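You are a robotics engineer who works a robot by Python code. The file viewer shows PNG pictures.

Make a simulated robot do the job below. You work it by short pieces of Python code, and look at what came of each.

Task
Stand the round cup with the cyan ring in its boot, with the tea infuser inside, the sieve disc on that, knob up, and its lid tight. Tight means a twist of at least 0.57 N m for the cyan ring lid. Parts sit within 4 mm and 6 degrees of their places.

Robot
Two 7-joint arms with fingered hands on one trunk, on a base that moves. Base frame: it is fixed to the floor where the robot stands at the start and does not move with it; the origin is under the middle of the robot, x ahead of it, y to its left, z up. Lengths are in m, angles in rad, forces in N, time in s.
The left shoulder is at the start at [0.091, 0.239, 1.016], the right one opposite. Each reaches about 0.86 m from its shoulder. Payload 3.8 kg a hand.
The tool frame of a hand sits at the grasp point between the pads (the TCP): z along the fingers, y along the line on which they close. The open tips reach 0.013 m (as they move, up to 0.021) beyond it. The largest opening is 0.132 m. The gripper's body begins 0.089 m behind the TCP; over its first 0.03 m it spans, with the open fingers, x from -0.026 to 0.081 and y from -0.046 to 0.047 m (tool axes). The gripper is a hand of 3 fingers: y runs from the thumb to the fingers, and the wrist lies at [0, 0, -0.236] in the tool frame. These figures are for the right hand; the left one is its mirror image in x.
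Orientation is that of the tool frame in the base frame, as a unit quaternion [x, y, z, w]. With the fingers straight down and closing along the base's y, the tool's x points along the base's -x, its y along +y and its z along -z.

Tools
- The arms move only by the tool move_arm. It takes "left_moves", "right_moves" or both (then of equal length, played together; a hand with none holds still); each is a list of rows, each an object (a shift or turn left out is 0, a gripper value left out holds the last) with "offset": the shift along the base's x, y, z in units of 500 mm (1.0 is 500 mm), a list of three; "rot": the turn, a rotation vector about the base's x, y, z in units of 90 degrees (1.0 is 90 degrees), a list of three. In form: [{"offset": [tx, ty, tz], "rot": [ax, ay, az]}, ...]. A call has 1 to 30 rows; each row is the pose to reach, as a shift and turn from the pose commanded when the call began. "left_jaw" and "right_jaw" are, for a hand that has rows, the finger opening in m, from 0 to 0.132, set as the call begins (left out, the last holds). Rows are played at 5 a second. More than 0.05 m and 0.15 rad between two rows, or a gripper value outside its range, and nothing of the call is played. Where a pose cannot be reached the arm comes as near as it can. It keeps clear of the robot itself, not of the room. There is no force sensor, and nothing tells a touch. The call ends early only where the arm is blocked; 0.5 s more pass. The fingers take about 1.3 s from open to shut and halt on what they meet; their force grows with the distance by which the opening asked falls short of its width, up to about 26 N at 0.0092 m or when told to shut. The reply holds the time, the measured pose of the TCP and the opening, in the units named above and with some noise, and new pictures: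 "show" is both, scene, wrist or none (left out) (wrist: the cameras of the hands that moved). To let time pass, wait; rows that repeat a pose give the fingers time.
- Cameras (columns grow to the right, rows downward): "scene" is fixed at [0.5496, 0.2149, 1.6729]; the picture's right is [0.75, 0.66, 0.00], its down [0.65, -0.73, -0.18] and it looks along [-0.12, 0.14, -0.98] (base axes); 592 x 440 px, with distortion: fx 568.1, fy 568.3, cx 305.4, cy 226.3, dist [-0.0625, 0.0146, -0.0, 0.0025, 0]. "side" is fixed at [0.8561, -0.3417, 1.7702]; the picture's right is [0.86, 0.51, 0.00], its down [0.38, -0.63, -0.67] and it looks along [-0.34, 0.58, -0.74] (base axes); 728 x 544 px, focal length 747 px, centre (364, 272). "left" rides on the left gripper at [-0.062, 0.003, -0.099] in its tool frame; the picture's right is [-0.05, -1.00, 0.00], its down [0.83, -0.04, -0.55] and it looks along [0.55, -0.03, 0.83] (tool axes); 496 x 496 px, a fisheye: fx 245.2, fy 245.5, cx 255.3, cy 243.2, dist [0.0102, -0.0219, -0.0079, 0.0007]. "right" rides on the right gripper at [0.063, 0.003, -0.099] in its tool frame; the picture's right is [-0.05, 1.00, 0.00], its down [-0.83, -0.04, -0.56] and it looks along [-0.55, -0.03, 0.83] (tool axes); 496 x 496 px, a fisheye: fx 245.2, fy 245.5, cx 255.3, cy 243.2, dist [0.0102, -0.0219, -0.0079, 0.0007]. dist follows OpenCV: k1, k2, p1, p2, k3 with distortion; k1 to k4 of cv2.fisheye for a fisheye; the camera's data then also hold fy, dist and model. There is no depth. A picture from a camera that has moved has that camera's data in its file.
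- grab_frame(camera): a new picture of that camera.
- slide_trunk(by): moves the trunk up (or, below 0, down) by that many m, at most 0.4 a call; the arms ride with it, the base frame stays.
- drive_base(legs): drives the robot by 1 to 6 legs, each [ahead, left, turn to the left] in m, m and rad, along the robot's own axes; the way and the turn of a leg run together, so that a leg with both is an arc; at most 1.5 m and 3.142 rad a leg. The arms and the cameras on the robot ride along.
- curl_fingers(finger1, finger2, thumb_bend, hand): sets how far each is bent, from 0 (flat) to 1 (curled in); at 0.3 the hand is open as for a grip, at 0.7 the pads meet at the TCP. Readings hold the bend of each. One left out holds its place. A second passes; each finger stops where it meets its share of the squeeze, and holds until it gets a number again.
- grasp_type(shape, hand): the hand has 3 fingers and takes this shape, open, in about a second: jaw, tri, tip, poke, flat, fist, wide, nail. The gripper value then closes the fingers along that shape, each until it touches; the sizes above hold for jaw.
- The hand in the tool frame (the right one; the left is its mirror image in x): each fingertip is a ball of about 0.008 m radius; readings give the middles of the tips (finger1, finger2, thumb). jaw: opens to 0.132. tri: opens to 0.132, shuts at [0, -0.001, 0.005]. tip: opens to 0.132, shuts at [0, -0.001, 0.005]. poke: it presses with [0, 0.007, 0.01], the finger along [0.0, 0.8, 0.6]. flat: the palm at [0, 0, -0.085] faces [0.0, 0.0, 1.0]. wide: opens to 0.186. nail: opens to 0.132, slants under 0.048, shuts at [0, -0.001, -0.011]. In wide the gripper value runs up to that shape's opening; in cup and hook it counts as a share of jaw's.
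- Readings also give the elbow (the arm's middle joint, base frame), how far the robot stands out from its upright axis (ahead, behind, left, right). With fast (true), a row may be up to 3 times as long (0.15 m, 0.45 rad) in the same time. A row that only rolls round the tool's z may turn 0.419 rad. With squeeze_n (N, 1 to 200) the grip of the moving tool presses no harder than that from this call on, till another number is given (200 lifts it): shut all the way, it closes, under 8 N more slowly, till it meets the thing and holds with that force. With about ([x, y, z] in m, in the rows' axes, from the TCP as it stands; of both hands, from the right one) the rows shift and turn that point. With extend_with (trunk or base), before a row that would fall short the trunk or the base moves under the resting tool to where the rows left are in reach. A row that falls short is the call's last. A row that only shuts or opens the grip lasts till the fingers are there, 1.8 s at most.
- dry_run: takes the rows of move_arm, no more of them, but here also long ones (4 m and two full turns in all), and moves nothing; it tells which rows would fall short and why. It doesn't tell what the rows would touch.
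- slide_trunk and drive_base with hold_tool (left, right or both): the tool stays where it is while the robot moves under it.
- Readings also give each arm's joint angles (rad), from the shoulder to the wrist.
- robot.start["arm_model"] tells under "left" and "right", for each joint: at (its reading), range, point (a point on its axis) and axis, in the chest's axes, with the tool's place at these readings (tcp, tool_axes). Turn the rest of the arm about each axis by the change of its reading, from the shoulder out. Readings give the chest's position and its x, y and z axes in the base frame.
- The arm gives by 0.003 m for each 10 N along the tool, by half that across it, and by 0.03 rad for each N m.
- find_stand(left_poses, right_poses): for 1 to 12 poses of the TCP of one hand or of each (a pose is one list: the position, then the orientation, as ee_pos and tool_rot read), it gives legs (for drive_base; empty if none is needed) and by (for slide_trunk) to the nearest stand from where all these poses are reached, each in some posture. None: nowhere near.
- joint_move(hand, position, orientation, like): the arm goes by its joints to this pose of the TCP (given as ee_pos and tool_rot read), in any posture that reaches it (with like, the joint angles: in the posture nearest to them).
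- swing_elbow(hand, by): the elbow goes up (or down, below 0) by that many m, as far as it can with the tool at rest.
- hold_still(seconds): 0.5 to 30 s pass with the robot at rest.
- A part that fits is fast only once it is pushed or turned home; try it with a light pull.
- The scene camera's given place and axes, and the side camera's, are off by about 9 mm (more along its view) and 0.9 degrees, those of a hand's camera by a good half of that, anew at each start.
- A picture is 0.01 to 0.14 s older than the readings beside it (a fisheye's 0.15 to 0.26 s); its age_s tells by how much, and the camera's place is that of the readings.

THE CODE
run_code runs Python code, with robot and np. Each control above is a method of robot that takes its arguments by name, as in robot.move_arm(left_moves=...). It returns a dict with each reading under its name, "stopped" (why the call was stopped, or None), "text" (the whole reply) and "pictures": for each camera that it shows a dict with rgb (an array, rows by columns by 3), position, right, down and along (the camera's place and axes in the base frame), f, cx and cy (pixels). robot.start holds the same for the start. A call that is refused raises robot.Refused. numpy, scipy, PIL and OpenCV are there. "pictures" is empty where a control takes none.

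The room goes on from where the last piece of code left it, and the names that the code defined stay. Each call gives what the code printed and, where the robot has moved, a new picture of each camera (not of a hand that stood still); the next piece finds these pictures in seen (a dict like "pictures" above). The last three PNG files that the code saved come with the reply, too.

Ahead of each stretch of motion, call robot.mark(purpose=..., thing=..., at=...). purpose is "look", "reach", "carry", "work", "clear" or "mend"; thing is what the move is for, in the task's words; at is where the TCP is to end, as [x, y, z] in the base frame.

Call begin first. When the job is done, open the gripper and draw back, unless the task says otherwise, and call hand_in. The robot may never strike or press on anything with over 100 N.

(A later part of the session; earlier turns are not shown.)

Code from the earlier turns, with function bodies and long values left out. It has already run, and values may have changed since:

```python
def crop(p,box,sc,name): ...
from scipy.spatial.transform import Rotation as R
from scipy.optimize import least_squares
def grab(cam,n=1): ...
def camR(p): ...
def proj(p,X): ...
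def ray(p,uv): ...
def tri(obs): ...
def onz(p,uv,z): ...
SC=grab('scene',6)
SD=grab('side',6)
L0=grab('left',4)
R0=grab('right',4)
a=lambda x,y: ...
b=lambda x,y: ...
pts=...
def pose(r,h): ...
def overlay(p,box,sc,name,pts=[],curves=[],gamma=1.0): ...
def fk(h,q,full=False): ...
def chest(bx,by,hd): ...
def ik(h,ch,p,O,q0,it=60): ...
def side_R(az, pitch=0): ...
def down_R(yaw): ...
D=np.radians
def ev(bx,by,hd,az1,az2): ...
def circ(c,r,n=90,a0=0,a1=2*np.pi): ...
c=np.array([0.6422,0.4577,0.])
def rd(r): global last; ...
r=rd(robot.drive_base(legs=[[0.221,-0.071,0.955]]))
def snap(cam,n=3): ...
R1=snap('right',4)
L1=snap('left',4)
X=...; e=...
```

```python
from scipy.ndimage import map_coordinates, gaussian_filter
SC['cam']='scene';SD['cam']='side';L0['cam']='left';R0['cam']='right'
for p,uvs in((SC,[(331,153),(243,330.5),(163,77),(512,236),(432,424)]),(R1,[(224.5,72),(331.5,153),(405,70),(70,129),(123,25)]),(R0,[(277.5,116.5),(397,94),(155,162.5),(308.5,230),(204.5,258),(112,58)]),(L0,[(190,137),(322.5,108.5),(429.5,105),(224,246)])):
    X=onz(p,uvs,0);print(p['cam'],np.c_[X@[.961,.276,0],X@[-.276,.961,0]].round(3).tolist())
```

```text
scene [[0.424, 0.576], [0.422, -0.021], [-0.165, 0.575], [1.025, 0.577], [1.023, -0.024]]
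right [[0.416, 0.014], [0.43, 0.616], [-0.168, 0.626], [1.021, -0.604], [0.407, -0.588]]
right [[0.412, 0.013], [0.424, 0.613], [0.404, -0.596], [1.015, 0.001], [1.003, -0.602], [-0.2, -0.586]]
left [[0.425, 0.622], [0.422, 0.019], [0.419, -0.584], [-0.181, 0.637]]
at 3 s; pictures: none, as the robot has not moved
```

```python
CAMS=['scene','side','left','right']
par={c:np.zeros(6) for c in CAMS}
par['grid']=np.array([0.42,0.017,D(16),0.6])
def cor(p,pr=None):
    pr=pr or par;d=pr[p['cam']];M=camR(p);q=dict(p)
    q['position']=p['position']+d[:3]@M;M2=R.from_rotvec(d[3:]).as_matrix().T@M
    q['right'],q['down'],q['along']=M2;return q
def gridpt(g,i,j):
    c,s=np.cos(g[2]),np.sin(g[2]);u=g[0]+np.asarray(i)*g[3];v=g[1]+np.asarray(j)*g[3]
    return np.c_[c*u-s*v,s*u+c*v,np.zeros_like(u)]
def samp(im,uv): return map_coordinates(im,[uv[...,1],uv[...,0]],order=3 if im.ndim==2 else 1,mode='nearest')
def floor_obs(p,w):
    q=cor(p);g=p['rgb'].astype(float);gray=gaussian_filter(g.mean(2),0.5);H,W=gray.shape;out=[]
    for ax in(0,1):
        for k in range(-2,4):
            t=np.arange(-2,3,0.05)+.025
            ij=(np.full_like(t,k),t) if ax==0 else (t,np.full_like(t,k))
            X=gridpt(par['grid'],*ij);d=(0,1e-3) if ax==0 else (1e-3,0)
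            ok=((X-q['position'])@q['along']>0.3)&(np.linalg.norm(X-q['position'],axis=1)<2.4)&(X@[-.276,.961,0]<0.78)
            u=proj(q,X);tg=proj(q,gridpt(par['grid'],ij[0]+d[0],ij[1]+d[1]))-u;tg/=np.linalg.norm(tg,axis=1)[:,None];n=np.c_[-tg[:,1],tg[:,0]]
            ok&=(u[:,0]>8)&(u[:,0]<W-8)&(u[:,1]>8)&(u[:,1]<H-8)
            s=np.arange(-w-3,w+3.01,.25)
            for m in np.where(ok)[0]:
                pts_=u[m]+s[:,None,None]*n[m]+np.arange(-3,3.1,1)[None,:,None]*tg[m]
                pr=map_coordinates(gray,[pts_[...,1],pts_[...,0]],order=1).mean(1)
                rid=(np.minimum(pr[:-24],pr[24:])-pr[12:-12])/pr.mean();i=rid.argmax()
                col=g[int(u[m,1]),int(u[m,0])]
                if rid[i]>0.035 and 0<i<len(rid)-1 and col[0]>col[1]*1.12 and col[1]>col[2]*1.1 and pr.std()/pr.mean()<0.13 and col[0]>75:
                    lo=max(0,i+12-6);seg=pr[lo:i+12+7];wt=np.maximum(0,min(seg[0],seg[-1])-seg)
                    if wt.sum()<=0: continue
                    o=(s[lo:i+12+7]*wt).sum()/wt.sum()
                    out.append((ij[0][m],ij[1][m],*(u[m]+o*n[m]),*n[m]))
    return np.array(out)
SIG={'scene':[.009]*3+[D(.9)]*3,'side':[.009]*3+[D(.9)]*3,'left':[.004]*3+[D(.5)]*3,'right':[.004]*3+[D(.5)]*3}
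def solve(keys,resf,loss='soft_l1'):
    sz=[len(par[k]) for k in keys]
    def un(x):
        pr=dict(par);i=0
        for k,n in zip(keys,sz): pr[k]=x[i:i+n];i+=n
        return pr
    def f(x):
        pr=un(x);return np.concatenate(resf(pr)+[pr[c]/np.array(SIG[c]) for c in keys if c in SIG])
    s=least_squares(f,np.concatenate([par[k] for k in keys]),loss=loss,x_scale=0.01,max_nfev=40)
    par.update(un(s.x));C=np.sqrt(np.diag(np.linalg.pinv(s.jac.T@s.jac)));i=0;sd={}
    for k,n in zip(keys,sz): sd[k]=C[i:i+n];i+=n
    return sd
PO=[(SC,[(331,153),(243,330.5),(163,77),(512,236),(432,424)],[0,0,-1,1,1],[1,0,1,1,0]),
(R1,[(224.5,72),(331.5,153),(405,70),(70,129),(123,25)],[0,0,-1,1,0],[0,1,1,-1,-1]),
(R0,[(277.5,116.5),(397,94),(155,162.5),(308.5,230),(204.5,258),(112,58)],[0,0,0,1,1,-1],[0,1,-1,0,-1,-1]),
(L0,[(190,137),(322.5,108.5),(429.5,105),(224,246)],[0,0,0,-1],[1,0,-1,1]),
(SD,[(361,380),(573,427.5),(168,334)],[0,1,-1],[1,1,1])]
sd=solve(CAMS+['grid'],lambda pr:[(proj(cor(p,pr),gridpt(pr['grid'],np.array(i,float),np.array(j,float)))-np.array(uv)).ravel() for p,uv,i,j in PO])
FP=[SC,SD,L0,R0,R1,L1]
def fres(pr): return [((proj(cor(p,pr),gridpt(pr['grid'],o[:,0],o[:,1]))-o[:,2:4])*o[:,4:6]).sum(1)/0.5 for p,o in FO]
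for w in(4,2):
    FO=[(p,floor_obs(p,w)) for p in FP]
    sd=solve(CAMS+['grid'],fres)
    print([(len(x),round(np.median(np.abs(x))*.5,2)) for x in fres(par)])
for k in CAMS+['grid']: print(k,par[k].round(4),sd[k].round(4))
for k,(u,v) in pts.items():
    X,e=tri([(cor(SC),u),(cor(SD),v)]);print(k,X.round(4),e)
```

```text
[(130, np.float64(0.04)), (75, np.float64(0.06)), (238, np.float64(0.16)), (348, np.float64(0.12)), (224, np.float64(0.13)), (248, np.float64(0.17))]
[(141, np.float64(0.04)), (80, np.float64(0.04)), (240, np.float64(0.16)), (349, np.float64(0.11)), (229, np.float64(0.14)), (254, np.float64(0.16))]
scene [ 0.0098 -0.0041 -0.0023  0.0214  0.0003  0.0069] [0.0031 0.0037 0.0044 0.0019 0.0017 0.0047]
side [-0.0007 -0.0049 -0.0199  0.0059  0.0035 -0.0072] [0.0053 0.007  0.0056 0.0033 0.0033 0.0038]
left [ 0.005   0.0021  0.0028 -0.005   0.0011  0.004 ] [0.002  0.0015 0.0029 0.0008 0.0027 0.004 ]
right [ 0.0001 -0.002   0.0001  0.0004  0.0128 -0.0026] [0.0014 0.0023 0.0021 0.0006 0.0028 0.004 ]
grid [0.411  0.0223 0.2722 0.6023] [0.0012 0.0009 0.0048 0.0015]
c1 [0.4696 0.5183 0.7334] [array([-0., -0.]), array([ 0., -0.])]
c2 [0.6912 0.579  0.7354] [array([-0., -0.]), array([ 0., -0.])]
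c3 [0.766  0.3128 0.7322] [array([-0.3, -0.1]), array([ 0.3, -0. ])]
c4 [0.544  0.2501 0.7343] [array([-0.4, -0.1]), array([0.4, 0. ])]
lid [0.6392 0.4824 0.8846] [array([-0.4, -0.1]), array([ 0.3, -0.1])]
knob [0.5316 0.4676 0.7609] [array([-0.1, -0. ]), array([ 0.1, -0. ])]
boot [0.5785 0.3393 0.7626] [array([-0.2, -0. ]), array([ 0.2, -0. ])]
rod [0.7009 0.36   0.8654] [array([-0.3, -0.1]), array([ 0.3, -0. ])]
inf [0.7016 0.3609 0.8341] [array([0., 0.]), array([-0.,  0.])]
s1 [0.5815 0.4167 0.7348] [array([-0.2, -0. ]), array([ 0.2, -0. ])]
disc [0.5317 0.4685 0.7375] [array([-0.2, -0. ]), array([ 0.2, -0. ])]
at 3 s; pictures: none, as the robot has not moved
```

```python
def chan(p,kind):
    g=p['rgb'].astype(float)
    if kind=='cyan': return (g[...,1]+g[...,2])/2-g[...,0]
    if kind=='gray': return g.mean(2)
    if kind=='green': return g[...,1]
    if kind=='red': return g[...,0]
def cedges(p,c,r,kind,mode,w=2.5,a0=0,a1=360,n=48,thr=3,nrm=None):
    # mode +1: value rises outward, -1 falls, 2 bright ridge, -2 dark ridge, 0 any
    q=cor(p);im=chan(p,kind);a=D(np.linspace(a0,a1,n,endpoint=False));H,W=im.shape
    f=lambda a,r:np.c_[c[0]+r*np.cos(a),c[1]+r*np.sin(a),np.full(len(a),c[2])]
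    u=proj(q,f(a,r));tg=proj(q,f(a+.01,r))-u;tg/=np.linalg.norm(tg,axis=1)[:,None];nn=np.c_[-tg[:,1],tg[:,0]]
    nn*=np.sign(((proj(q,f(a,r*1.02))-u)*nn).sum(1))[:,None]
    s=np.arange(-w-1.5,w+1.51,.1);out=[]
    for m in range(n):
        if not(4<u[m,0]<W-5 and 4<u[m,1]<H-5): continue
        pt=u[m]+s[:,None,None]*nn[m]+np.array([-1,0,1])[None,:,None]*tg[m]
        pr=map_coordinates(im,[pt[...,1],pt[...,0]],order=1).mean(1);pr=gaussian_filter(pr,4,mode='nearest')
        if abs(mode)==2: sc=np.sign(mode)*(pr[15:-15]-(pr[:-30]+pr[30:])/2)
        else:
            sc=(pr[20:-10]-pr[10:-20]);sc=np.abs(sc) if mode==0 else sc*mode
        i=sc.argmax()
        if sc[i]>thr and 0<i<len(sc)-1: out.append((a[m],*(u[m]+s[i+15]*nn[m]),*nn[m]))
    return np.array(out).reshape(-1,5)
def cres(p,o,c,r,pr):
    X=np.c_[c[0]+r*np.cos(o[:,0]),c[1]+r*np.sin(o[:,0]),np.full(len(o),c[2])]
    return ((proj(cor(p,pr),X)-o[:,1:3])*o[:,3:5]).sum(1)
par['lid0']=np.array([0.6392,0.4824,0.8846,0.0425,0.0325]);par['boot']=np.array([0.5785,0.3393,0.7626,0.0505]);par['knob']=np.array([0.5316,0.4676,0.761,0.009])
CE=[] # picture, key, radius index, kind, mode, a0,a1
for p in(SC,SD,R1): CE+=[(p,'lid0',3,'cyan',-1,0,360),(p,'lid0',4,'cyan',1,0,360),(p,'boot',3,'green',2,0,360),(p,'knob',3,'green',2,0,360)]
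CE+=[(R0,'lid0',3,'cyan',-1,0,360),(R0,'lid0',4,'cyan',1,0,360),(R0,'knob',3,'green',2,0,360),(L0,'boot',3,'green',2,120,260)]
r1=lambda x,y:(90+x/5-.5,110+y/5-.5);r0=lambda x,y:(350+x/6-.5,170+y/6-.5)
PT={'c1':[(SC,pts['c1'][0]),(SD,pts['c1'][1]),(R1,r1(970,622)),(R0,r0(738,210))],'c4':[(SC,pts['c4'][0]),(SD,pts['c4'][1]),(R1,r1(268,188)),(R0,r0(133,388))],
'c2':[(SC,pts['c2'][0]),(SD,pts['c2'][1])],'c3':[(SC,pts['c3'][0]),(SD,pts['c3'][1]),(R0,r0(137,838))],'s1':[(SC,pts['s1'][0]),(SD,pts['s1'][1]),(R1,r1(543,601))]}
for k,o in PT.items(): par[k]=tri([(cor(p),u) for p,u in o])[0]
def detect(w):
    global CO
    CO=[(p,k,ri,cedges(p,par[k][:3],par[k][ri],kind,mode,w,a0,a1,n=(16 if par[k][ri]<.015 else 40))) for p,k,ri,kind,mode,a0,a1 in CE]
def allres(pr):
    return [x*.7 for x in fres(pr)]+[cres(p,o,pr[k][:3],pr[k][ri],pr)/.4 for p,k,ri,o in CO]+[(proj(cor(p,pr),pr[k])[0]-u)/.6 for k,o in PT.items() for p,u in o]
KEYS=CAMS+['grid','lid0','boot','knob']+list(PT)
for w in(2.5,1.5):
    detect(w);sd=solve(KEYS,allres)
def rep():
    print([(p['cam'],k,len(o),round(float(np.median(np.abs(cres(p,o,par[k][:3],par[k][ri],par)))),2)) for p,k,ri,o in CO if len(o)])
    for k in KEYS: print(k,par[k].round(4),sd[k].round(4))
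rep()
c=par['lid0']
overlay(cor(R1),(90,110,300,360),5,'a.png',[par[k] for k in PT],[circ(par['boot'],par['boot'][3]),circ(par['knob'],par['knob'][3],20),circ(c,c[3]),circ(c,c[4])]+[circ([c[0],c[1],z],.0475) for z in(0.745,0.86)])
```

```text
[('scene', 'lid0', 40, 0.09), ('scene', 'lid0', 40, 0.18), ('scene', 'boot', 40, 0.02), ('scene', 'knob', 16, 0.1), ('side', 'lid0', 40, 0.19), ('side', 'lid0', 40, 0.18), ('side', 'boot', 40, 0.07), ('side', 'knob', 16, 0.19), ('right', 'lid0', 40, 0.18), ('right', 'lid0', 40, 0.21), ('right', 'boot', 40, 0.06), ('right', 'knob', 16, 0.06), ('right', 'lid0', 40, 0.53), ('right', 'lid0', 40, 0.74), ('right', 'knob', 16, 0.08), ('left', 'boot', 40, 0.06)]
scene [ 0.0077 -0.003  -0.0009  0.022   0.0014  0.0068] [0.0019 0.0018 0.0043 0.0006 0.0011 0.0046]
side [-0.0019 -0.0088 -0.0179  0.0038  0.004  -0.0072] [0.0044 0.0022 0.0052 0.0007 0.0032 0.0035]
left [ 0.0051  0.0017  0.0033 -0.0051  0.0014  0.004 ] [0.0017 0.0014 0.0028 0.0007 0.0026 0.0039]
right [-0.0006 -0.0002  0.0014  0.0021  0.0131 -0.0025] [0.0013 0.0022 0.0021 0.0005 0.0027 0.0039]
grid [0.4111 0.0221 0.2723 0.602 ] [0.0012 0.0008 0.0047 0.0015]
lid0 [0.6384 0.4794 0.8894 0.0419 0.0333] [0.002  0.0027 0.0023 0.0001 0.0001]
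boot [0.5779 0.3377 0.7675 0.0506] [0.0015 0.0023 0.002  0.0002]
knob [0.5315 0.4661 0.7624 0.0084] [0.0017 0.0022 0.002  0.0001]
c1 [0.4698 0.5151 0.7389] [0.0019 0.0024 0.003 ]
c4 [0.544  0.2487 0.7388] [0.0015 0.0023 0.0027]
c2 [0.6903 0.5763 0.7393] [0.0025 0.0035 0.0036]
c3 [0.7646 0.3111 0.7371] [0.002  0.0033 0.0026]
s1 [0.5809 0.4151 0.7382] [0.0018 0.0025 0.0026]
at 3 s; pictures: a.png
```

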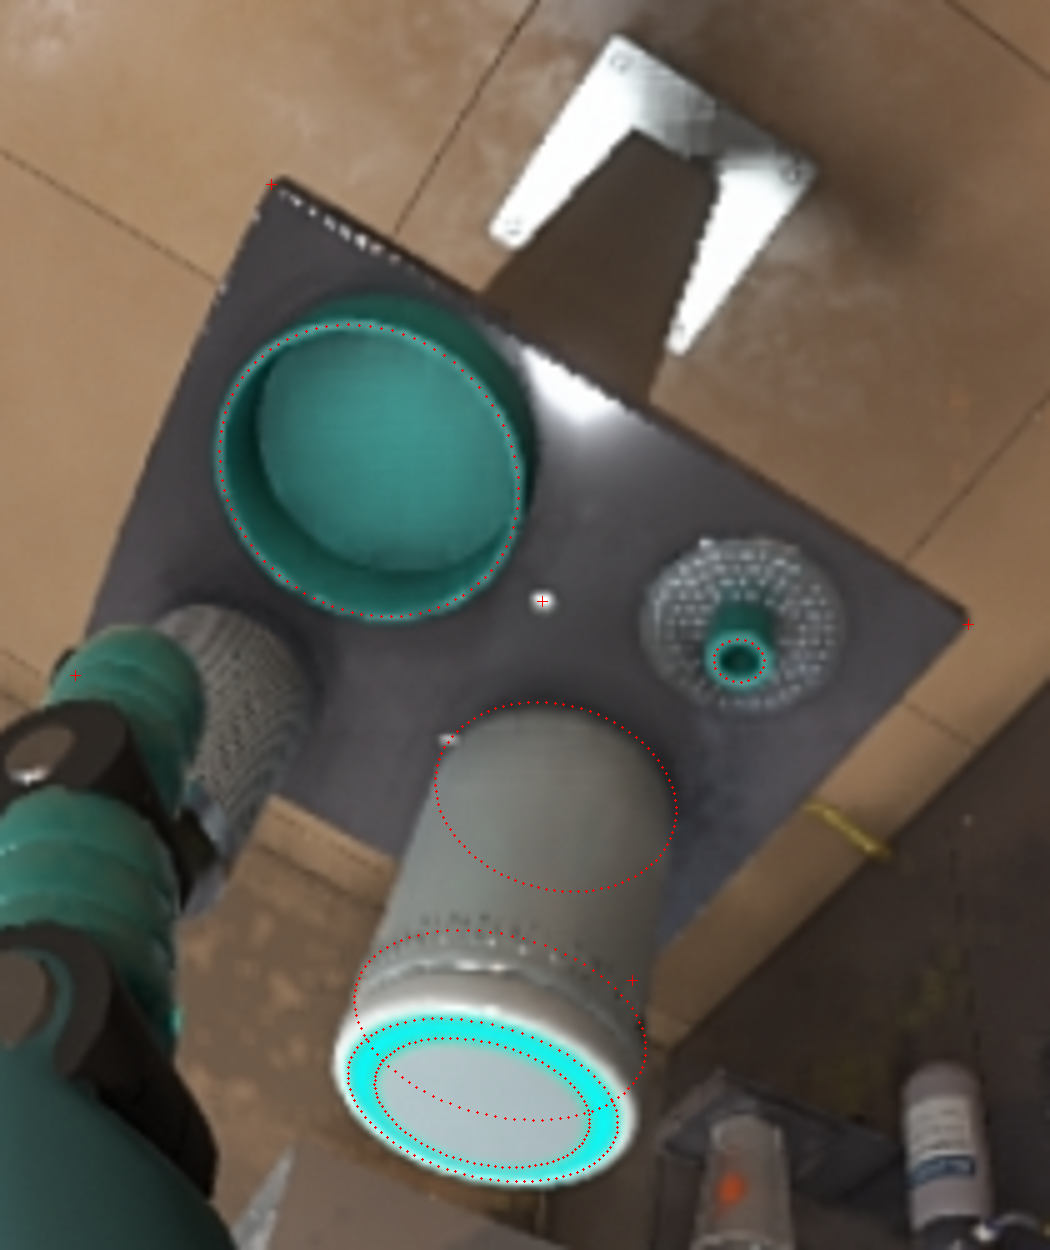

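```python
from scipy.spatial.transform import Slerp
from scipy.interpolate import CubicSpline, PchipInterpolator
cmd={h:(pose(last,h)[0],pose(last,h)[1].as_matrix()) for h in('left','right')}
def yaw_of(O): return np.arctan2(-O[0,1],O[1,1])
def ease(n):
    if n<4: return np.arange(1,n+1)/n
    k=min(3,n//3);v=np.ones(n)
    for i in range(k): v[i]=v[n-1-i]=(i+1)/(k+1)
    return np.cumsum(v)/v.sum()
def path(h,way,n,ts=None,lin=False):
    # way: list of (pos,O); smooth path from the commanded pose
    W=[cmd[h]]+[(np.array(p,float),O) for p,O in way];Pp=np.array([w[0] for w in W]);Rs=R.from_matrix([w[1] for w in W])
    if ts is None:
        d=np.maximum(np.linalg.norm(np.diff(Pp,axis=0),axis=1)/.05,(Rs[1:]*Rs[:-1].inv()).magnitude()/.15)+1e-6;ts=np.r_[0,np.cumsum(d)]/d.sum()
    s=np.clip(np.arange(1,n+1)/n if lin else ease(n),0,ts[-1])
    return list(zip(PchipInterpolator(ts,Pp)(s),Slerp(ts,Rs)(s).as_matrix()))
def rows(h,ps):
    p0,O0=cmd[h]
    return [{'offset':((p-p0)/.5).tolist(),'rot':(R.from_matrix(O@O0.T).as_rotvec()/(np.pi/2)).tolist()} for p,O in ps]
def steps(h,ps):
    W=[cmd[h]]+ps
    return round(max(np.linalg.norm(a[0]-b[0]) for a,b in zip(W,W[1:])),3),round(max(R.from_matrix(a[1]@b[1].T).magnitude() for a,b in zip(W,W[1:])),3)
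def play(left=None,right=None,dry=False,**kw):
    k=dict(kw)
    if left: k['left_moves']=rows('left',left)
    if right: k['right_moves']=rows('right',right)
    if dry:
        r=robot.dry_run(**k);print(r['text']);return r
    r=robot.move_arm(**k)
    if left: cmd['left']=left[-1]
    if right: cmd['right']=right[-1]
    rd(r)
    for h in('left','right'):
        t,o=pose(r,h);print('   err',h,((t-cmd[h][0])*1000).round(1),(o*R.from_matrix(cmd[h][1]).inv()).as_rotvec().round(4))
    return r
AZ=D(-8);OL=side_R(AZ);zl=OL[:,2];ZG=0.812
cup=np.array([0.6384,0.4794,ZG]);pre=cup-0.115*zl+[0,0,0.008]
Om=Slerp([0,1],R.from_matrix([cmd['left'][1],OL]))(0.6).as_matrix()
pl=path('left',[((0.33,0.50,0.865),Om),(pre,OL)],19)
pr_=path('right',[((0.52,0.30,1.01),down_R(D(0))),((0.60,0.27,1.01),down_R(D(-55)))],19)
print(steps('left',pl),steps('right',pr_))
play(pl,pr_,dry=True)
bt=np.array([0.578,0.338,ZG])
play(pl+[(cup,OL),(cup+[0,0,.045],OL),(bt+[0,0,.045],OL),(bt,OL),(bt-0.08*zl+[0,0,.03],OL)],dry=True)
q=last['left_joint angles'];ch=(np.array(last['chest position']),np.array(last['chest axes']).T)
for p,O in pl+[(cup,OL),(cup+[0,0,.045],OL),(bt+[0,0,.045],OL),(bt,OL)]:
    q,e,el,mg=ik('left',ch,p,O,q,15);print(q.round(2),round(e,4),el.round(2),round(el@[-.276,.961,0],2))
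```

```text
(np.float64(0.032), 0.115) (np.float64(0.017), 0.119)
left hand would fall short: row 9, 10, 11, 12, 17, 18, 19 (row 9: joint 2, 4 at its end (1 is at the shoulder); short by 0.031 m and 0.122 rad; another posture of the arm reaches the last pose; with extend_with the robot looks for a place from which the rows are in reach)
left fingertips at the last pose, as now bent (base frame): [[0.54, 0.57, 0.832], [0.54, 0.57, 0.808], [0.519, 0.422, 0.82]]
right fingertips at the last pose, as now bent (base frame): [[0.654, 0.324, 1.005], [0.668, 0.304, 1.005], [0.539, 0.228, 1.006]]
left hand would fall short: row 9, 10, 11, 12, 17, 18, 19, 20, 21, 22, 23, 24 (row 9: joint 2, 4 at its end (1 is at the shoulder); short by 0.031 m and 0.122 rad; another posture of the arm reaches the last pose; with extend_with the robot looks for a place from which the rows are in reach)
left fingertips at the last pose, as now bent (base frame): [[0.515, 0.424, 0.854], [0.515, 0.424, 0.83], [0.493, 0.276, 0.842]]
[ 1.29  2.36 -0.53  2.01 -0.87  1.58 -1.25] 0.0 [-0.15  0.37  1.21] 0.4
[ 1.39  2.34 -0.59  2.07 -0.89  1.54 -1.23] 0.0 [-0.16  0.37  1.2 ] 0.4
[ 1.49  2.33 -0.68  2.15 -0.91  1.45 -1.21] 0.0 [-0.17  0.37  1.19] 0.4
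[ 1.59  2.33 -0.79  2.26 -0.94  1.3  -1.21] 0.0 [-0.18  0.37  1.18] 0.4
[ 1.67  2.33 -0.89  2.35 -0.98  1.15 -1.21] 0.0 [-0.18  0.37  1.17] 0.41
[ 1.71  2.32 -0.98  2.44 -1.04  0.99 -1.21] 0.0 [-0.18  0.37  1.16] 0.41
[ 1.71  2.3  -1.05  2.51 -1.13  0.82 -1.2 ] 0.0 [-0.18  0.38  1.16] 0.41
[ 1.67  2.26 -1.1   2.51 -1.25  0.64 -1.17] 0.0251 [-0.18  0.39  1.16] 0.43
[ 1.58  2.21 -1.11  2.51 -1.44  0.47 -1.09] 0.0441 [-0.17  0.41  1.15] 0.44
[ 1.48  2.12 -1.11  2.51 -1.76  0.33 -0.88] 0.0491 [-0.15  0.43  1.14] 0.46
[ 1.46  2.   -1.17  2.51 -2.23  0.27 -0.55] 0.0387 [-0.14  0.46  1.12] 0.48
[ 1.36  1.87 -1.12  2.51 -2.72  0.25 -0.2 ] 0.0108 [-0.12  0.49  1.09] 0.51
[ 0.97  1.68 -0.74  2.45 -2.76  0.26 -0.31] 0.0 [-0.12  0.51  1.03] 0.52
[ 0.84  1.46 -0.59  2.36 -2.57  0.27 -0.7 ] 0.0 [-0.1   0.51  0.96] 0.52
[ 0.84  1.28 -0.59  2.26 -2.41  0.22 -1.03] 0.0 [-0.08  0.51  0.91] 0.51
[ 0.91  1.17 -0.68  2.14 -2.26  0.11 -1.3 ] 0.0 [-0.05  0.51  0.88] 0.51
[ 1.03  1.15 -0.83  2.04 -2.11 -0.03 -1.49] 0.0 [-0.03  0.52  0.88] 0.51
[ 1.16  1.15 -1.    1.97 -2.03 -0.17 -1.57] 0.0 [-0.01  0.54  0.9 ] 0.52
[ 1.24  1.14 -1.11  1.93 -1.99 -0.25 -1.6 ] 0.0 [0.   0.54 0.91] 0.52
[ 1.38  0.81 -1.12  1.65 -1.87 -0.14 -1.76] 0.0 [0.11 0.53 0.87] 0.48
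[ 1.26  0.74 -0.81  1.73 -1.83  0.13 -1.9 ] 0.0 [0.11 0.52 0.84] 0.47
[ 0.77  0.33 -0.53  2.19 -2.48  0.61 -1.76] 0.0 [0.08 0.36 0.71] 0.32
[ 0.69  0.33 -0.55  2.09 -2.36  0.5  -1.96] 0.0 [0.07 0.34 0.7 ] 0.31
at 3 s; pictures: scene, side
```

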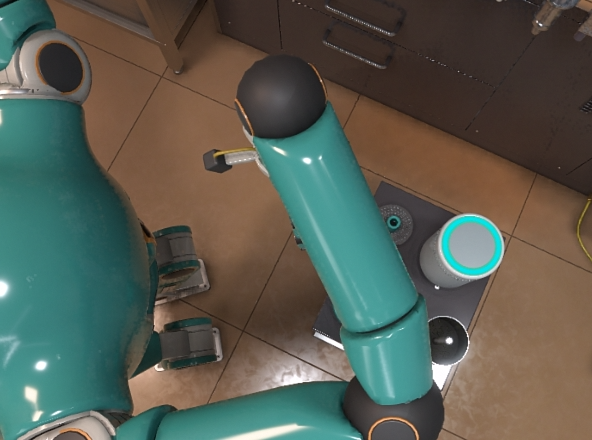

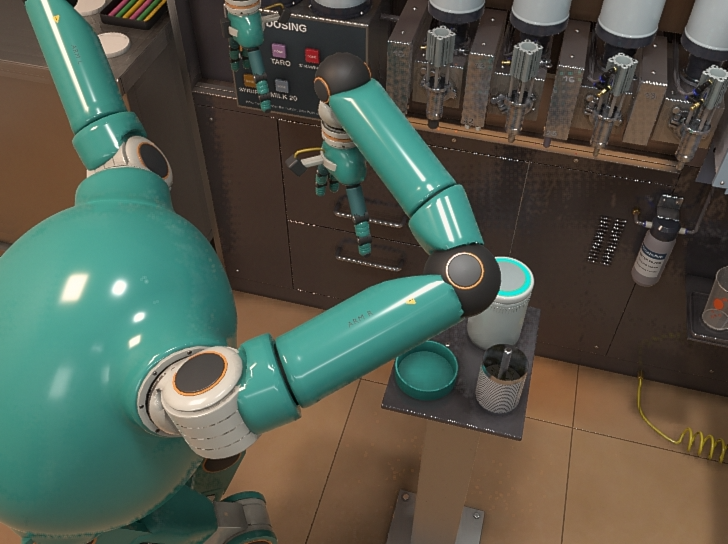

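```python
def wfk(h,q):
    T,O,P,A=fk(h,q,True);return ch[0]+ch[1]@T,ch[1]@O,ch[0]+ch[1]@P[3],ch[0]+ch[1]@P[5]
q0=np.array(last['left_joint angles'])
cands={}
for nm,qs in(('A',[1.3,1.1,-1.2,2.0,-1.0,-0.4,-2.5]),('B',[1.3,1.1,-1.2,2.0,2.1,0.4,0.6])):
    qe,e,el,mg=ik('left',ch,pre,OL,qs);print(nm,qe.round(2),e,el.round(2))
    ps=[]
    for s in ease(18):
        T,O,el,w=wfk('left',q0+(qe-q0)*s);ps.append((T,O))
    ps[-1]=(pre,OL);cands[nm]=ps
    print(np.array([np.r_[p,p@[-.276,.961,0],O[:,2]] for p,O in ps])[::2].round(2),steps('left',ps))
    play(ps+[(cup,OL),(cup+[0,0,.045],OL),(bt+[0,0,.045],OL),(bt,OL),(bt-0.08*zl+[0,0,.03],OL)],dry=True)
```

```text
A [ 1.39  1.19 -1.31  1.94 -1.8  -0.36 -1.73] 2.043801243342398e-14 [0.02 0.56 0.94]
[[ 0.08  0.58  1.    0.53  0.02  0.01 -1.  ]
 [ 0.11  0.61  0.97  0.56  0.14  0.07 -0.99]
 [ 0.16  0.66  0.92  0.59  0.31  0.14 -0.94]
 [ 0.23  0.68  0.87  0.59  0.48  0.18 -0.86]
 [ 0.3   0.69  0.84  0.58  0.65  0.19 -0.74]
 [ 0.37  0.67  0.81  0.54  0.79  0.16 -0.59]
 [ 0.44  0.62  0.8   0.48  0.91  0.09 -0.4 ]
 [ 0.49  0.56  0.81  0.4   0.98 -0.03 -0.18]
 [ 0.52  0.51  0.82  0.34  0.99 -0.12 -0.03]] (np.float64(0.045), 0.141)
every row is in reach
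left fingertips at the last pose, as now bent (base frame): [[0.515, 0.424, 0.854], [0.515, 0.424, 0.83], [0.493, 0.276, 0.842]]
B [ 1.25  1.15 -1.11  1.93  1.15  0.25  1.54] 1.4092936298797788e-15 [0.   0.54 0.91]
[[ 0.09  0.57  1.    0.52  0.05 -0.03 -1.  ]
 [ 0.14  0.55  0.98  0.49  0.26 -0.2  -0.94]
 [ 0.22  0.52  0.97  0.44  0.55 -0.42 -0.72]
 [ 0.29  0.51  0.98  0.41  0.75 -0.53 -0.4 ]
 [ 0.35  0.52  0.99  0.4   0.86 -0.5  -0.09]
 [ 0.4   0.54  0.98  0.41  0.92 -0.37  0.12]
 [ 0.45  0.55  0.94  0.41  0.96 -0.22  0.18]
 [ 0.49  0.53  0.88  0.38  0.99 -0.13  0.11]
 [ 0.52  0.5   0.83  0.34  0.99 -0.13  0.02]] (np.float64(0.045), 0.391)
left hand would fall short: row 12 (row 12: joint 4 at its end (1 is at the shoulder); short by 0.007 m and 1.501 rad; another posture of the arm reaches the last pose; with extend_with the robot looks for a place from which the rows are in reach)
left fingertips at the last pose, as now bent (base frame): [[0.515, 0.424, 0.854], [0.515, 0.424, 0.83], [0.493, 0.276, 0.842]]
at 3 s; pictures: scene, side
```

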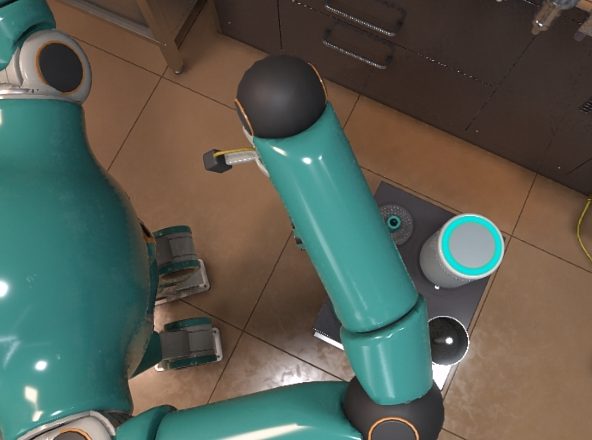

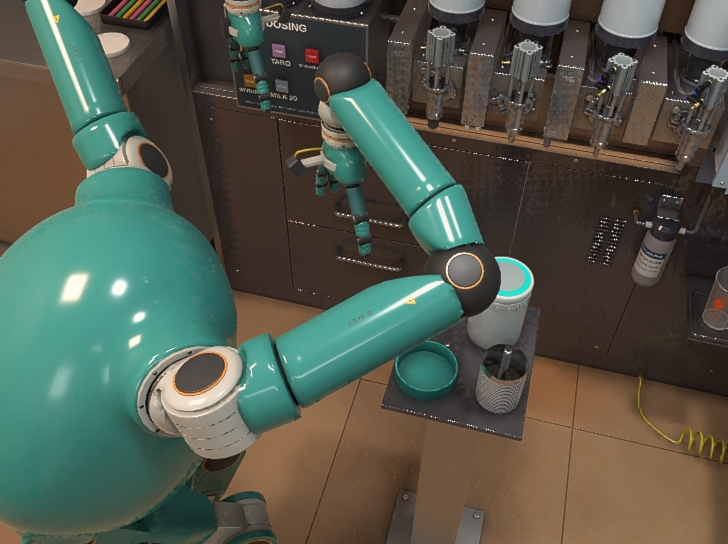

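```python
vv=np.array([-.276,.961,0]);ss=ease(18)
pl=[]
for s,(p,O) in zip(ss,cands['A']):
    p=p-vv*0.10*np.sin(np.pi*s)**1.2 if s<1-1e-9 else p.copy()
    p[2]=max(p[2],0.82) if s<1-1e-9 else p[2]
    pl.append((p,O))
print(np.array([np.r_[p,p@vv] for p,O in pl]).round(2),steps('left',pl))
pr_=path('right',[((0.52,0.30,1.01),down_R(D(0))),((0.60,0.27,1.01),down_R(D(-55)))],18)
r=play(pl+[(cup,OL),(cup+[0,0,.045],OL),(bt+[0,0,.045],OL),(bt,OL),(bt-0.08*zl+[0,0,.03],OL)],dry=True)
if 'every row is in reach' in r['text']:
    robot.mark(purpose='reach',thing='round cup with the cyan ring',at=cup.tolist())
    r=play(pl,pr_);print(r['left_elbow'],r['right_elbow'],r['chest position'])
```

```text
[[0.08 0.58 1.   0.53]
 [0.1  0.58 0.99 0.53]
 [0.12 0.59 0.97 0.53]
 [0.15 0.6  0.94 0.53]
 [0.18 0.6  0.92 0.52]
 [0.21 0.6  0.89 0.52]
 [0.25 0.6  0.87 0.5 ]
 [0.29 0.59 0.85 0.49]
 [0.32 0.59 0.84 0.48]
 [0.36 0.59 0.82 0.46]
 [0.39 0.58 0.82 0.45]
 [0.43 0.57 0.82 0.43]
 [0.45 0.56 0.82 0.42]
 [0.48 0.55 0.82 0.4 ]
 [0.5  0.53 0.82 0.37]
 [0.51 0.52 0.82 0.35]
 [0.52 0.5  0.82 0.34]
 [0.52 0.5  0.82 0.33]] (np.float64(0.042), 0.141)
every row is in reach
left fingertips at the last pose, as now bent (base frame): [[0.515, 0.424, 0.854], [0.515, 0.424, 0.83], [0.493, 0.276, 0.842]]
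t 6.9 stopped None
  left [0.5252 0.4979 0.8191] [ 0.049  0.706 -0.048  0.705] gap 0.1321 q [ 1.13  1.09 -0.95  1.92 -2.36 -0.16 -1.29]
  right [0.5996 0.2727 1.0102] [0.461 0.887 0.    0.001] gap 0.132 q [ 2.5   1.35 -1.34  2.01  2.13 -1.75  1.6 ]
   err left [ 0.7  2.5 -0.9] [0.0015 0.0013 0.0024]
   err right [-0.4  2.7  0.2] [-0.0009 -0.0018  0.0013]
[-0.0026, 0.5317, 0.8814] [0.7525, 0.0224, 1.1786] [0.2488, 0.0764, 1.0269]
at 7 s; pictures: scene, right, left, side
```

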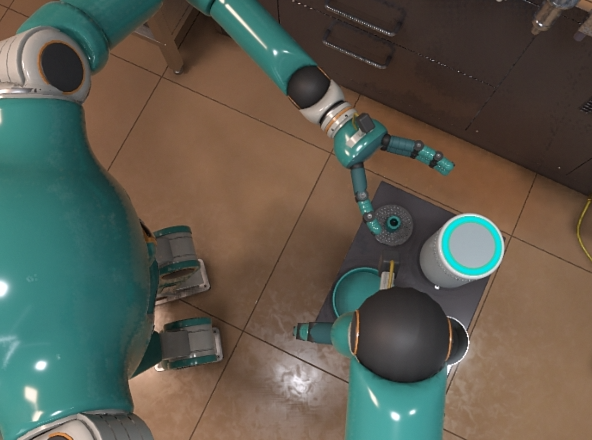

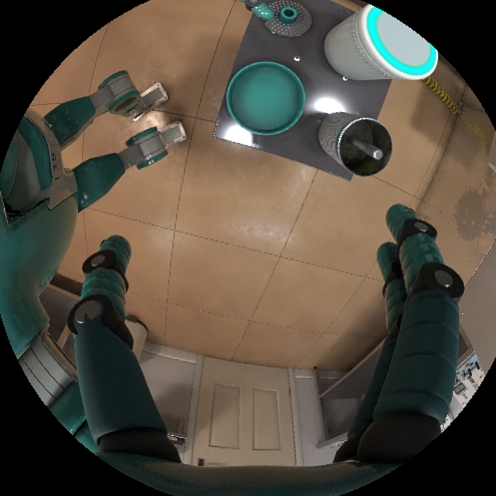

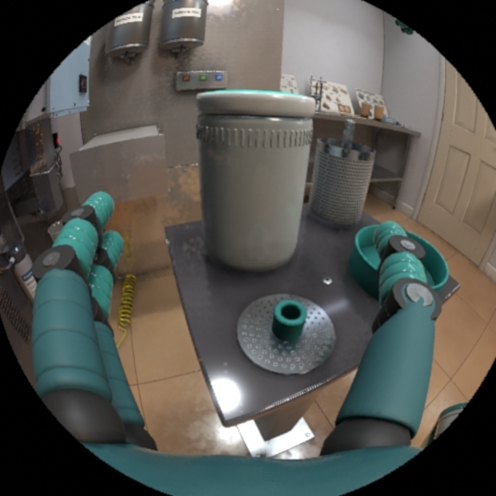

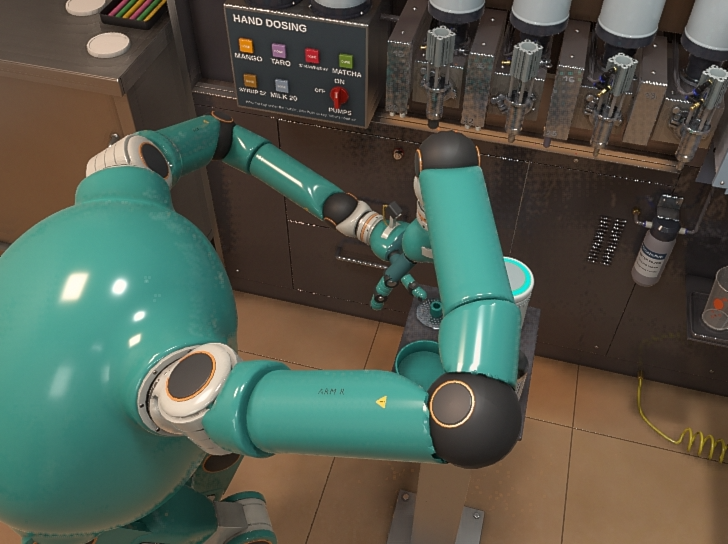

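```python
R2=snap('right',4);L2=snap('left',4);SC2=snap('scene',4)
crop(L2,(180,75,400,285),5,'a.png')
crop(L2,(210,215,470,440),5,'b.png')
crop(R2,(205,0,445,190),5,'c.png')
print(R2['r'].keys())
```

```text
dict_keys(['stopped', 'text', 'taken', 'pictures'])
at 7 s; pictures: a.png, b.png, c.png
```

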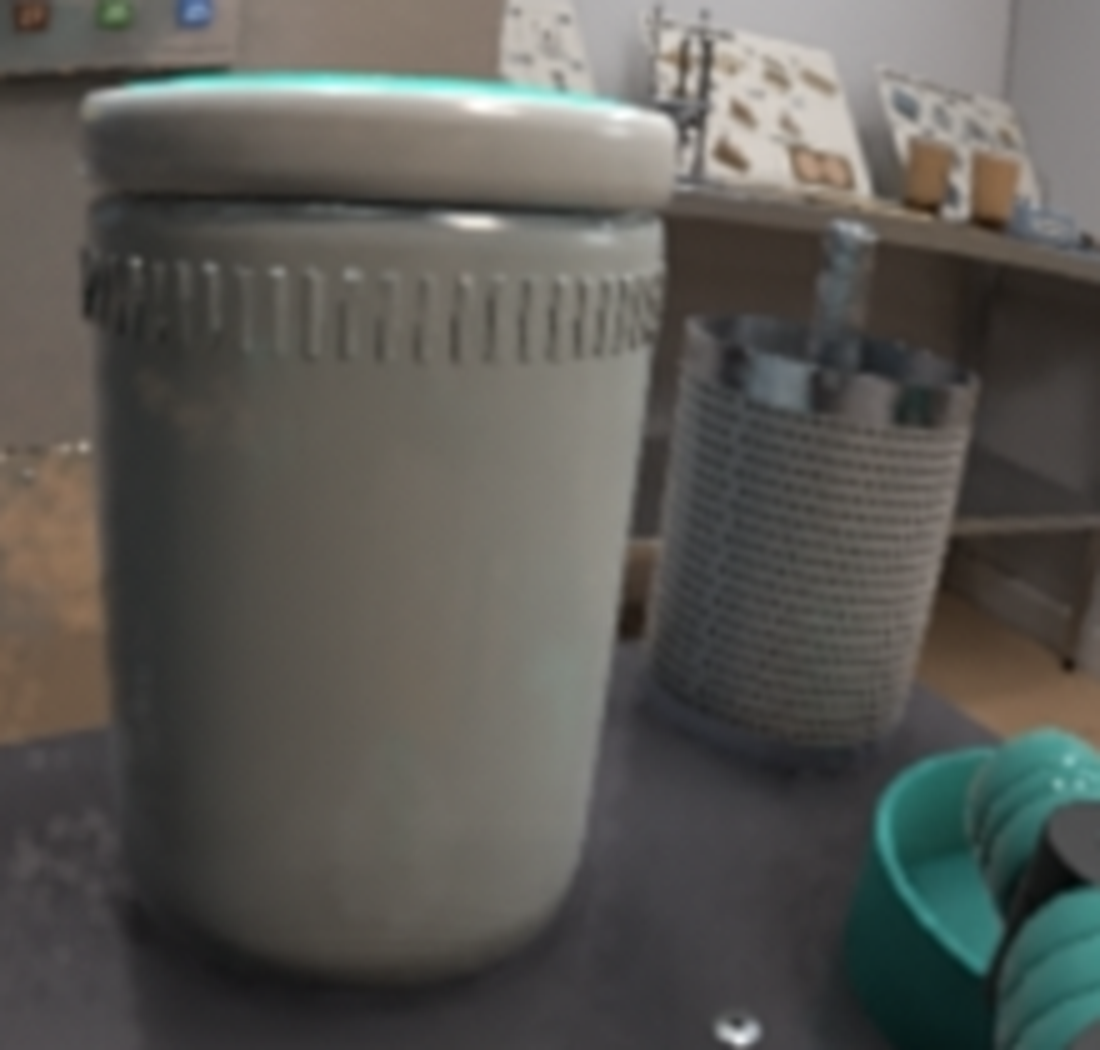

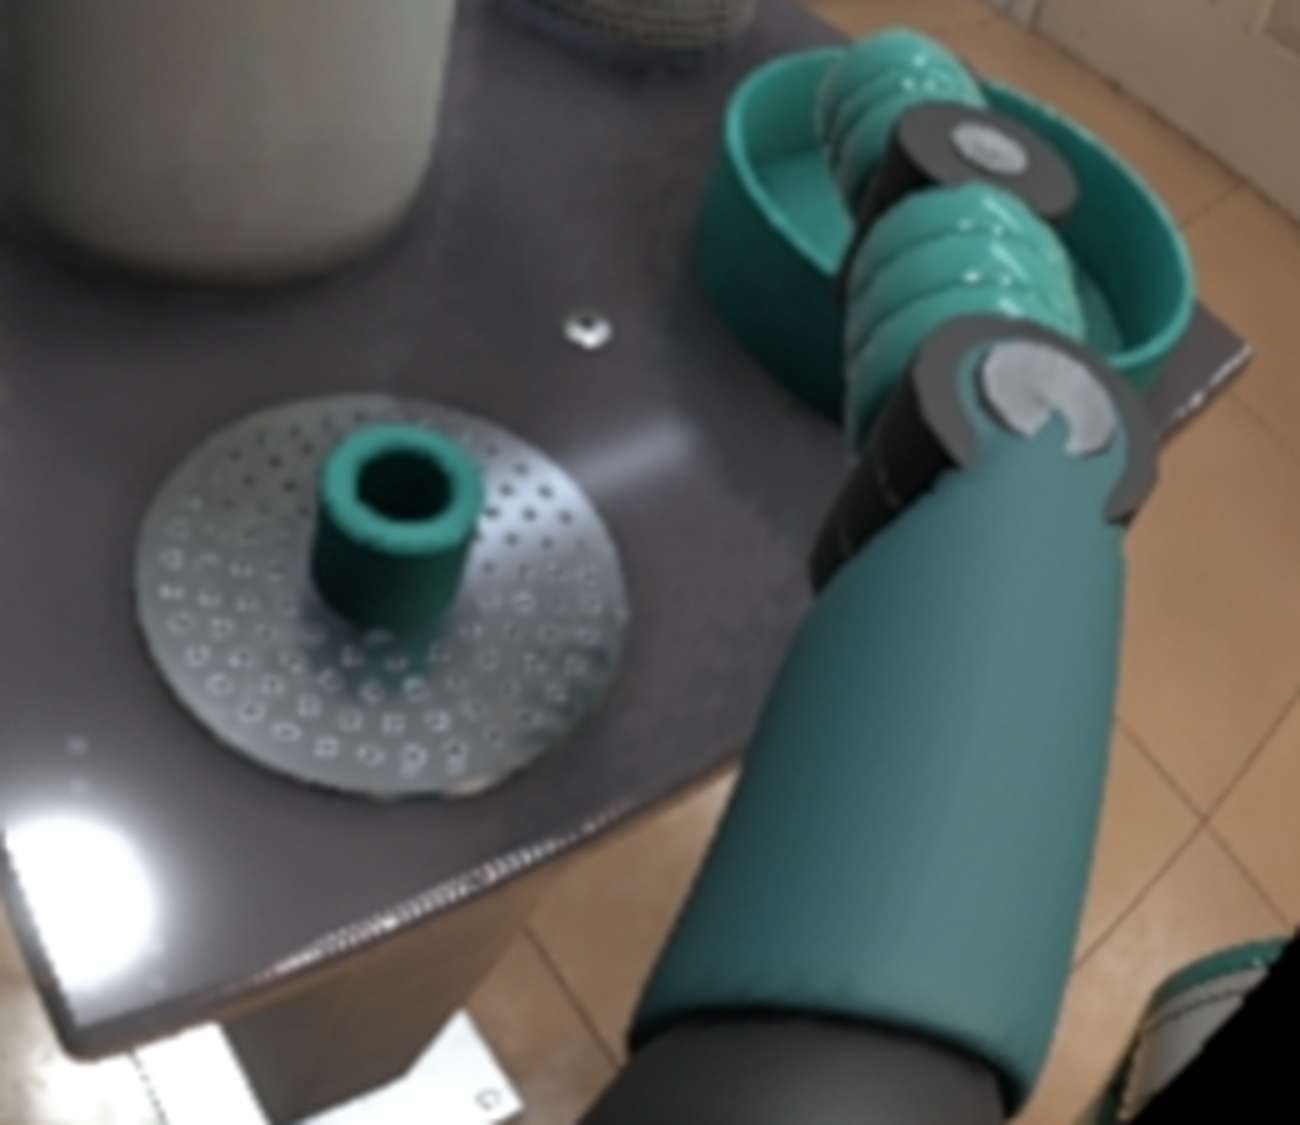

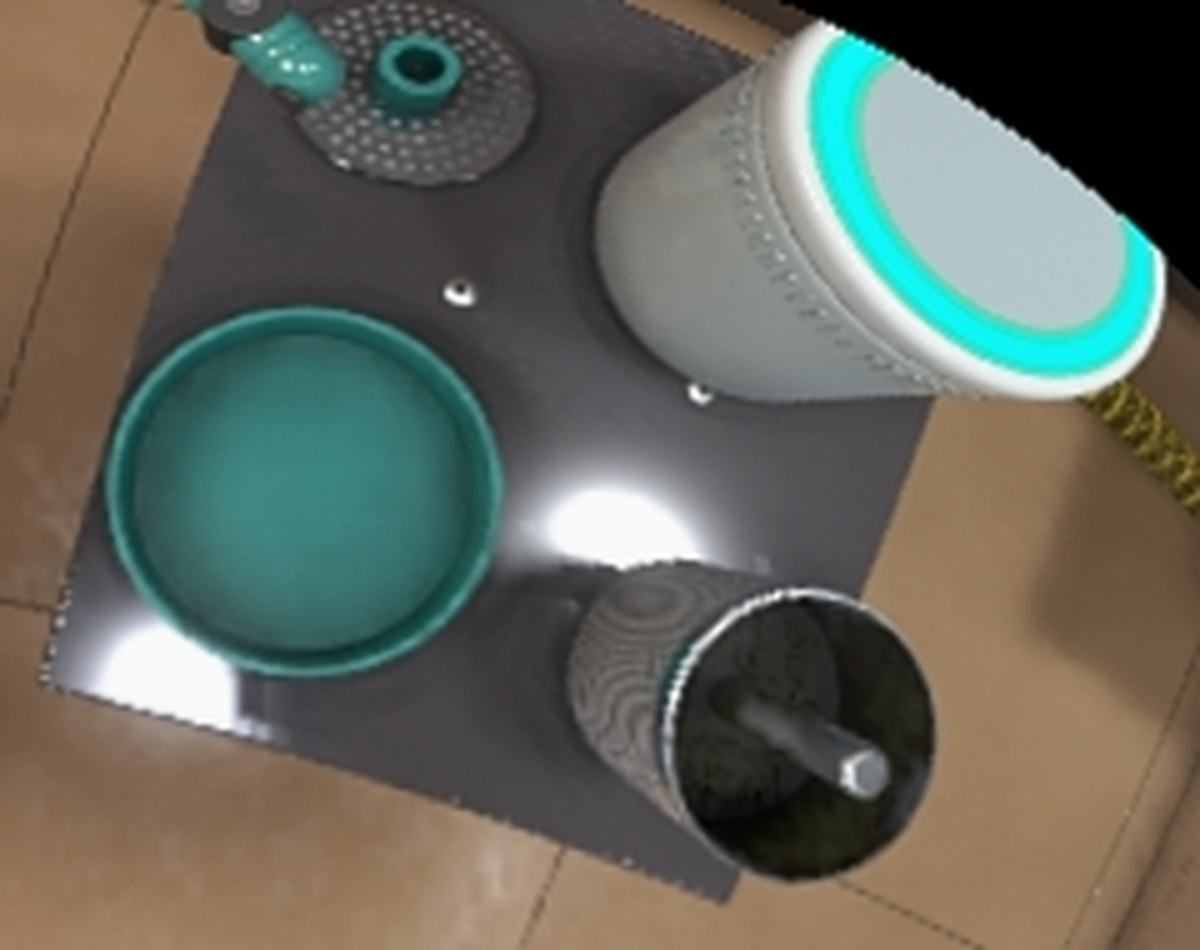

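```python
l2a=lambda x,y:(180+x/5-.5,75+y/5-.5);l2b=lambda x,y:(210+x/5-.5,215+y/5-.5);r2=lambda x,y:(205+x/5-.5,y/5-.5)
PT['s1']+=[(L2,l2b(588,330)),(R2,r2(460,293))]
PT['c4']+=[(L2,l2b(1252,346)),(R2,r2(38,686))]
PT['c3']+=[(R2,r2(725,905))]
PT['rod']=[(SC,pts['rod'][0]),(SD,pts['rod'][1]),(R2,r2(864,774)),(L2,l2a(850,226))]
PT['kn']=[(SC,pts['knob'][0]),(SD,pts['knob'][1]),(R2,r2(420,68)),(L2,l2b(404,485)),(R1,r1(739,659))]
PT['rod'][1]=(SD,(440+476/7-.5,245+737/7-.5))
for k in('rod','kn'): par[k]=tri([(cor(p),u) for p,u in PT[k]])[0]
KEYS+=['rod','kn']
FP+=[R2,L2];FO=[(p,floor_obs(p,3)) for p in FP]
sd=solve(KEYS,allres)
CE+=[(R2,'boot',3,'green',2,0,360),(R2,'knob',3,'green',2,0,360),(L2,'knob',3,'green',2,0,360),(R2,'lid0',3,'cyan',-1,170,350),(R2,'lid0',4,'cyan',1,170,350),(L2,'boot',3,'green',2,20,130),(L2,'boot',3,'green',2,190,290)]
for w in(2.5,1.5):
    FO=[(p,floor_obs(p,2)) for p in FP];detect(w);sd=solve(KEYS,allres)
rep();print([(len(x),round(np.median(np.abs(x))*.5,2)) for x in fres(par)])
for k,o in PT.items(): print(k,[(proj(cor(p),par[k])[0]-u).round(1).tolist() for p,u in o])
c=par['lid0']
overlay(cor(L2),(180,75,400,285),5,'a.png',[par['rod']],[circ(c,c[3])]+[circ([c[0],c[1],z],.047,60,D(90),D(270)) for z in(0.745,0.86,0.875,0.885)]+[circ([par['rod'][0],par['rod'][1],z],.0355) for z in(0.738,0.838)])
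overlay(cor(R2),(205,0,445,190),5,'c.png',[par[k] for k in PT],[circ(par['boot'],par['boot'][3]),circ(c,c[3]),circ(c,c[4])]+[circ([par['rod'][0],par['rod'][1],z],.0355) for z in(0.738,0.838)])
```

```text
[('scene', 'lid0', 40, 0.1), ('scene', 'lid0', 40, 0.3), ('scene', 'boot', 40, 0.09), ('scene', 'knob', 16, 0.11), ('side', 'lid0', 40, 0.2), ('side', 'lid0', 40, 0.19), ('side', 'boot', 40, 0.1), ('side', 'knob', 16, 0.14), ('right', 'lid0', 40, 0.2), ('right', 'lid0', 40, 0.19), ('right', 'boot', 40, 0.11), ('right', 'knob', 16, 0.15), ('right', 'lid0', 40, 0.5), ('right', 'lid0', 40, 0.7), ('right', 'knob', 16, 0.1), ('left', 'boot', 40, 0.1), ('right', 'boot', 38, 0.1), ('right', 'knob', 16, 0.16), ('left', 'knob', 16, 0.34), ('right', 'lid0', 40, 0.2), ('right', 'lid0', 40, 0.25), ('left', 'boot', 35, 0.09), ('left', 'boot', 40, 0.19)]
scene [ 0.0068 -0.001   0.0008  0.0211  0.0014  0.0126] [0.0005 0.0005 0.0009 0.0004 0.0004 0.0006]
side [-0.0057 -0.0053 -0.0179  0.0038  0.0069 -0.0027] [0.0008 0.0008 0.0014 0.0005 0.0006 0.0006]
left [ 0.0079 -0.0031  0.0064 -0.0072 -0.0008  0.0093] [0.0003 0.0004 0.0002 0.0005 0.0004 0.0004]
right [-0.0022 -0.0023  0.0029  0.003   0.0094  0.0017] [0.0002 0.0003 0.0003 0.0003 0.0004 0.0004]
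grid [0.4097 0.0217 0.2665 0.6009] [0.0003 0.0003 0.0004 0.0002]
lid0 [0.6401 0.4762 0.8865 0.042  0.0332] [0.0002 0.0003 0.0004 0.0001 0.0001]
boot [0.5786 0.3345 0.765  0.0507] [0.0001 0.0002 0.0004 0.0001]
knob [0.5332 0.4634 0.7591 0.0083] [0.0002 0.0003 0.0005 0.0001]
c1 [0.4715 0.5126 0.736 ] [0.0007 0.0013 0.0022]
c4 [0.5443 0.2453 0.7368] [0.0005 0.0006 0.0008]
c2 [0.6924 0.5724 0.7366] [0.0008 0.0019 0.003 ]
c3 [0.7653 0.3063 0.7349] [0.0007 0.0008 0.0016]
s1 [0.5822 0.4121 0.7354] [0.0005 0.0005 0.0008]
rod [0.7009 0.3546 0.8674] [0.0006 0.0006 0.0008]
kn [0.533  0.4633 0.7586] [0.0005 0.0004 0.0009]
[(142, np.float64(0.04)), (82, np.float64(0.05)), (241, np.float64(0.19)), (349, np.float64(0.19)), (228, np.float64(0.15)), (260, np.float64(0.18)), (259, np.float64(0.19)), (74, np.float64(0.22))]
c1 [[0.0, 0.0], [-0.2, -0.3], [-0.3, 0.6], [-0.5, -0.6]]
c4 [[-0.4, 0.3], [0.2, 0.1], [0.5, -0.9], [0.5, 1.5], [0.1, 0.0], [0.4, -0.2]]
c2 [[0.2, 0.0], [-0.2, 0.0]]
c3 [[-0.2, 0.5], [-0.1, 0.0], [0.1, 0.2], [0.2, -0.6]]
s1 [[0.1, -0.2], [0.1, 0.1], [-0.0, 0.1], [0.0, -0.0], [-0.2, 0.1]]
rod [[0.3, 0.0], [0.2, 0.0], [0.1, -0.3], [1.0, 0.1]]
kn [[0.1, 0.1], [0.1, 1.1], [-0.3, -0.5], [-0.0, -0.1], [0.2, 0.2]]
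at 7 s; pictures: a.png, c.png
```

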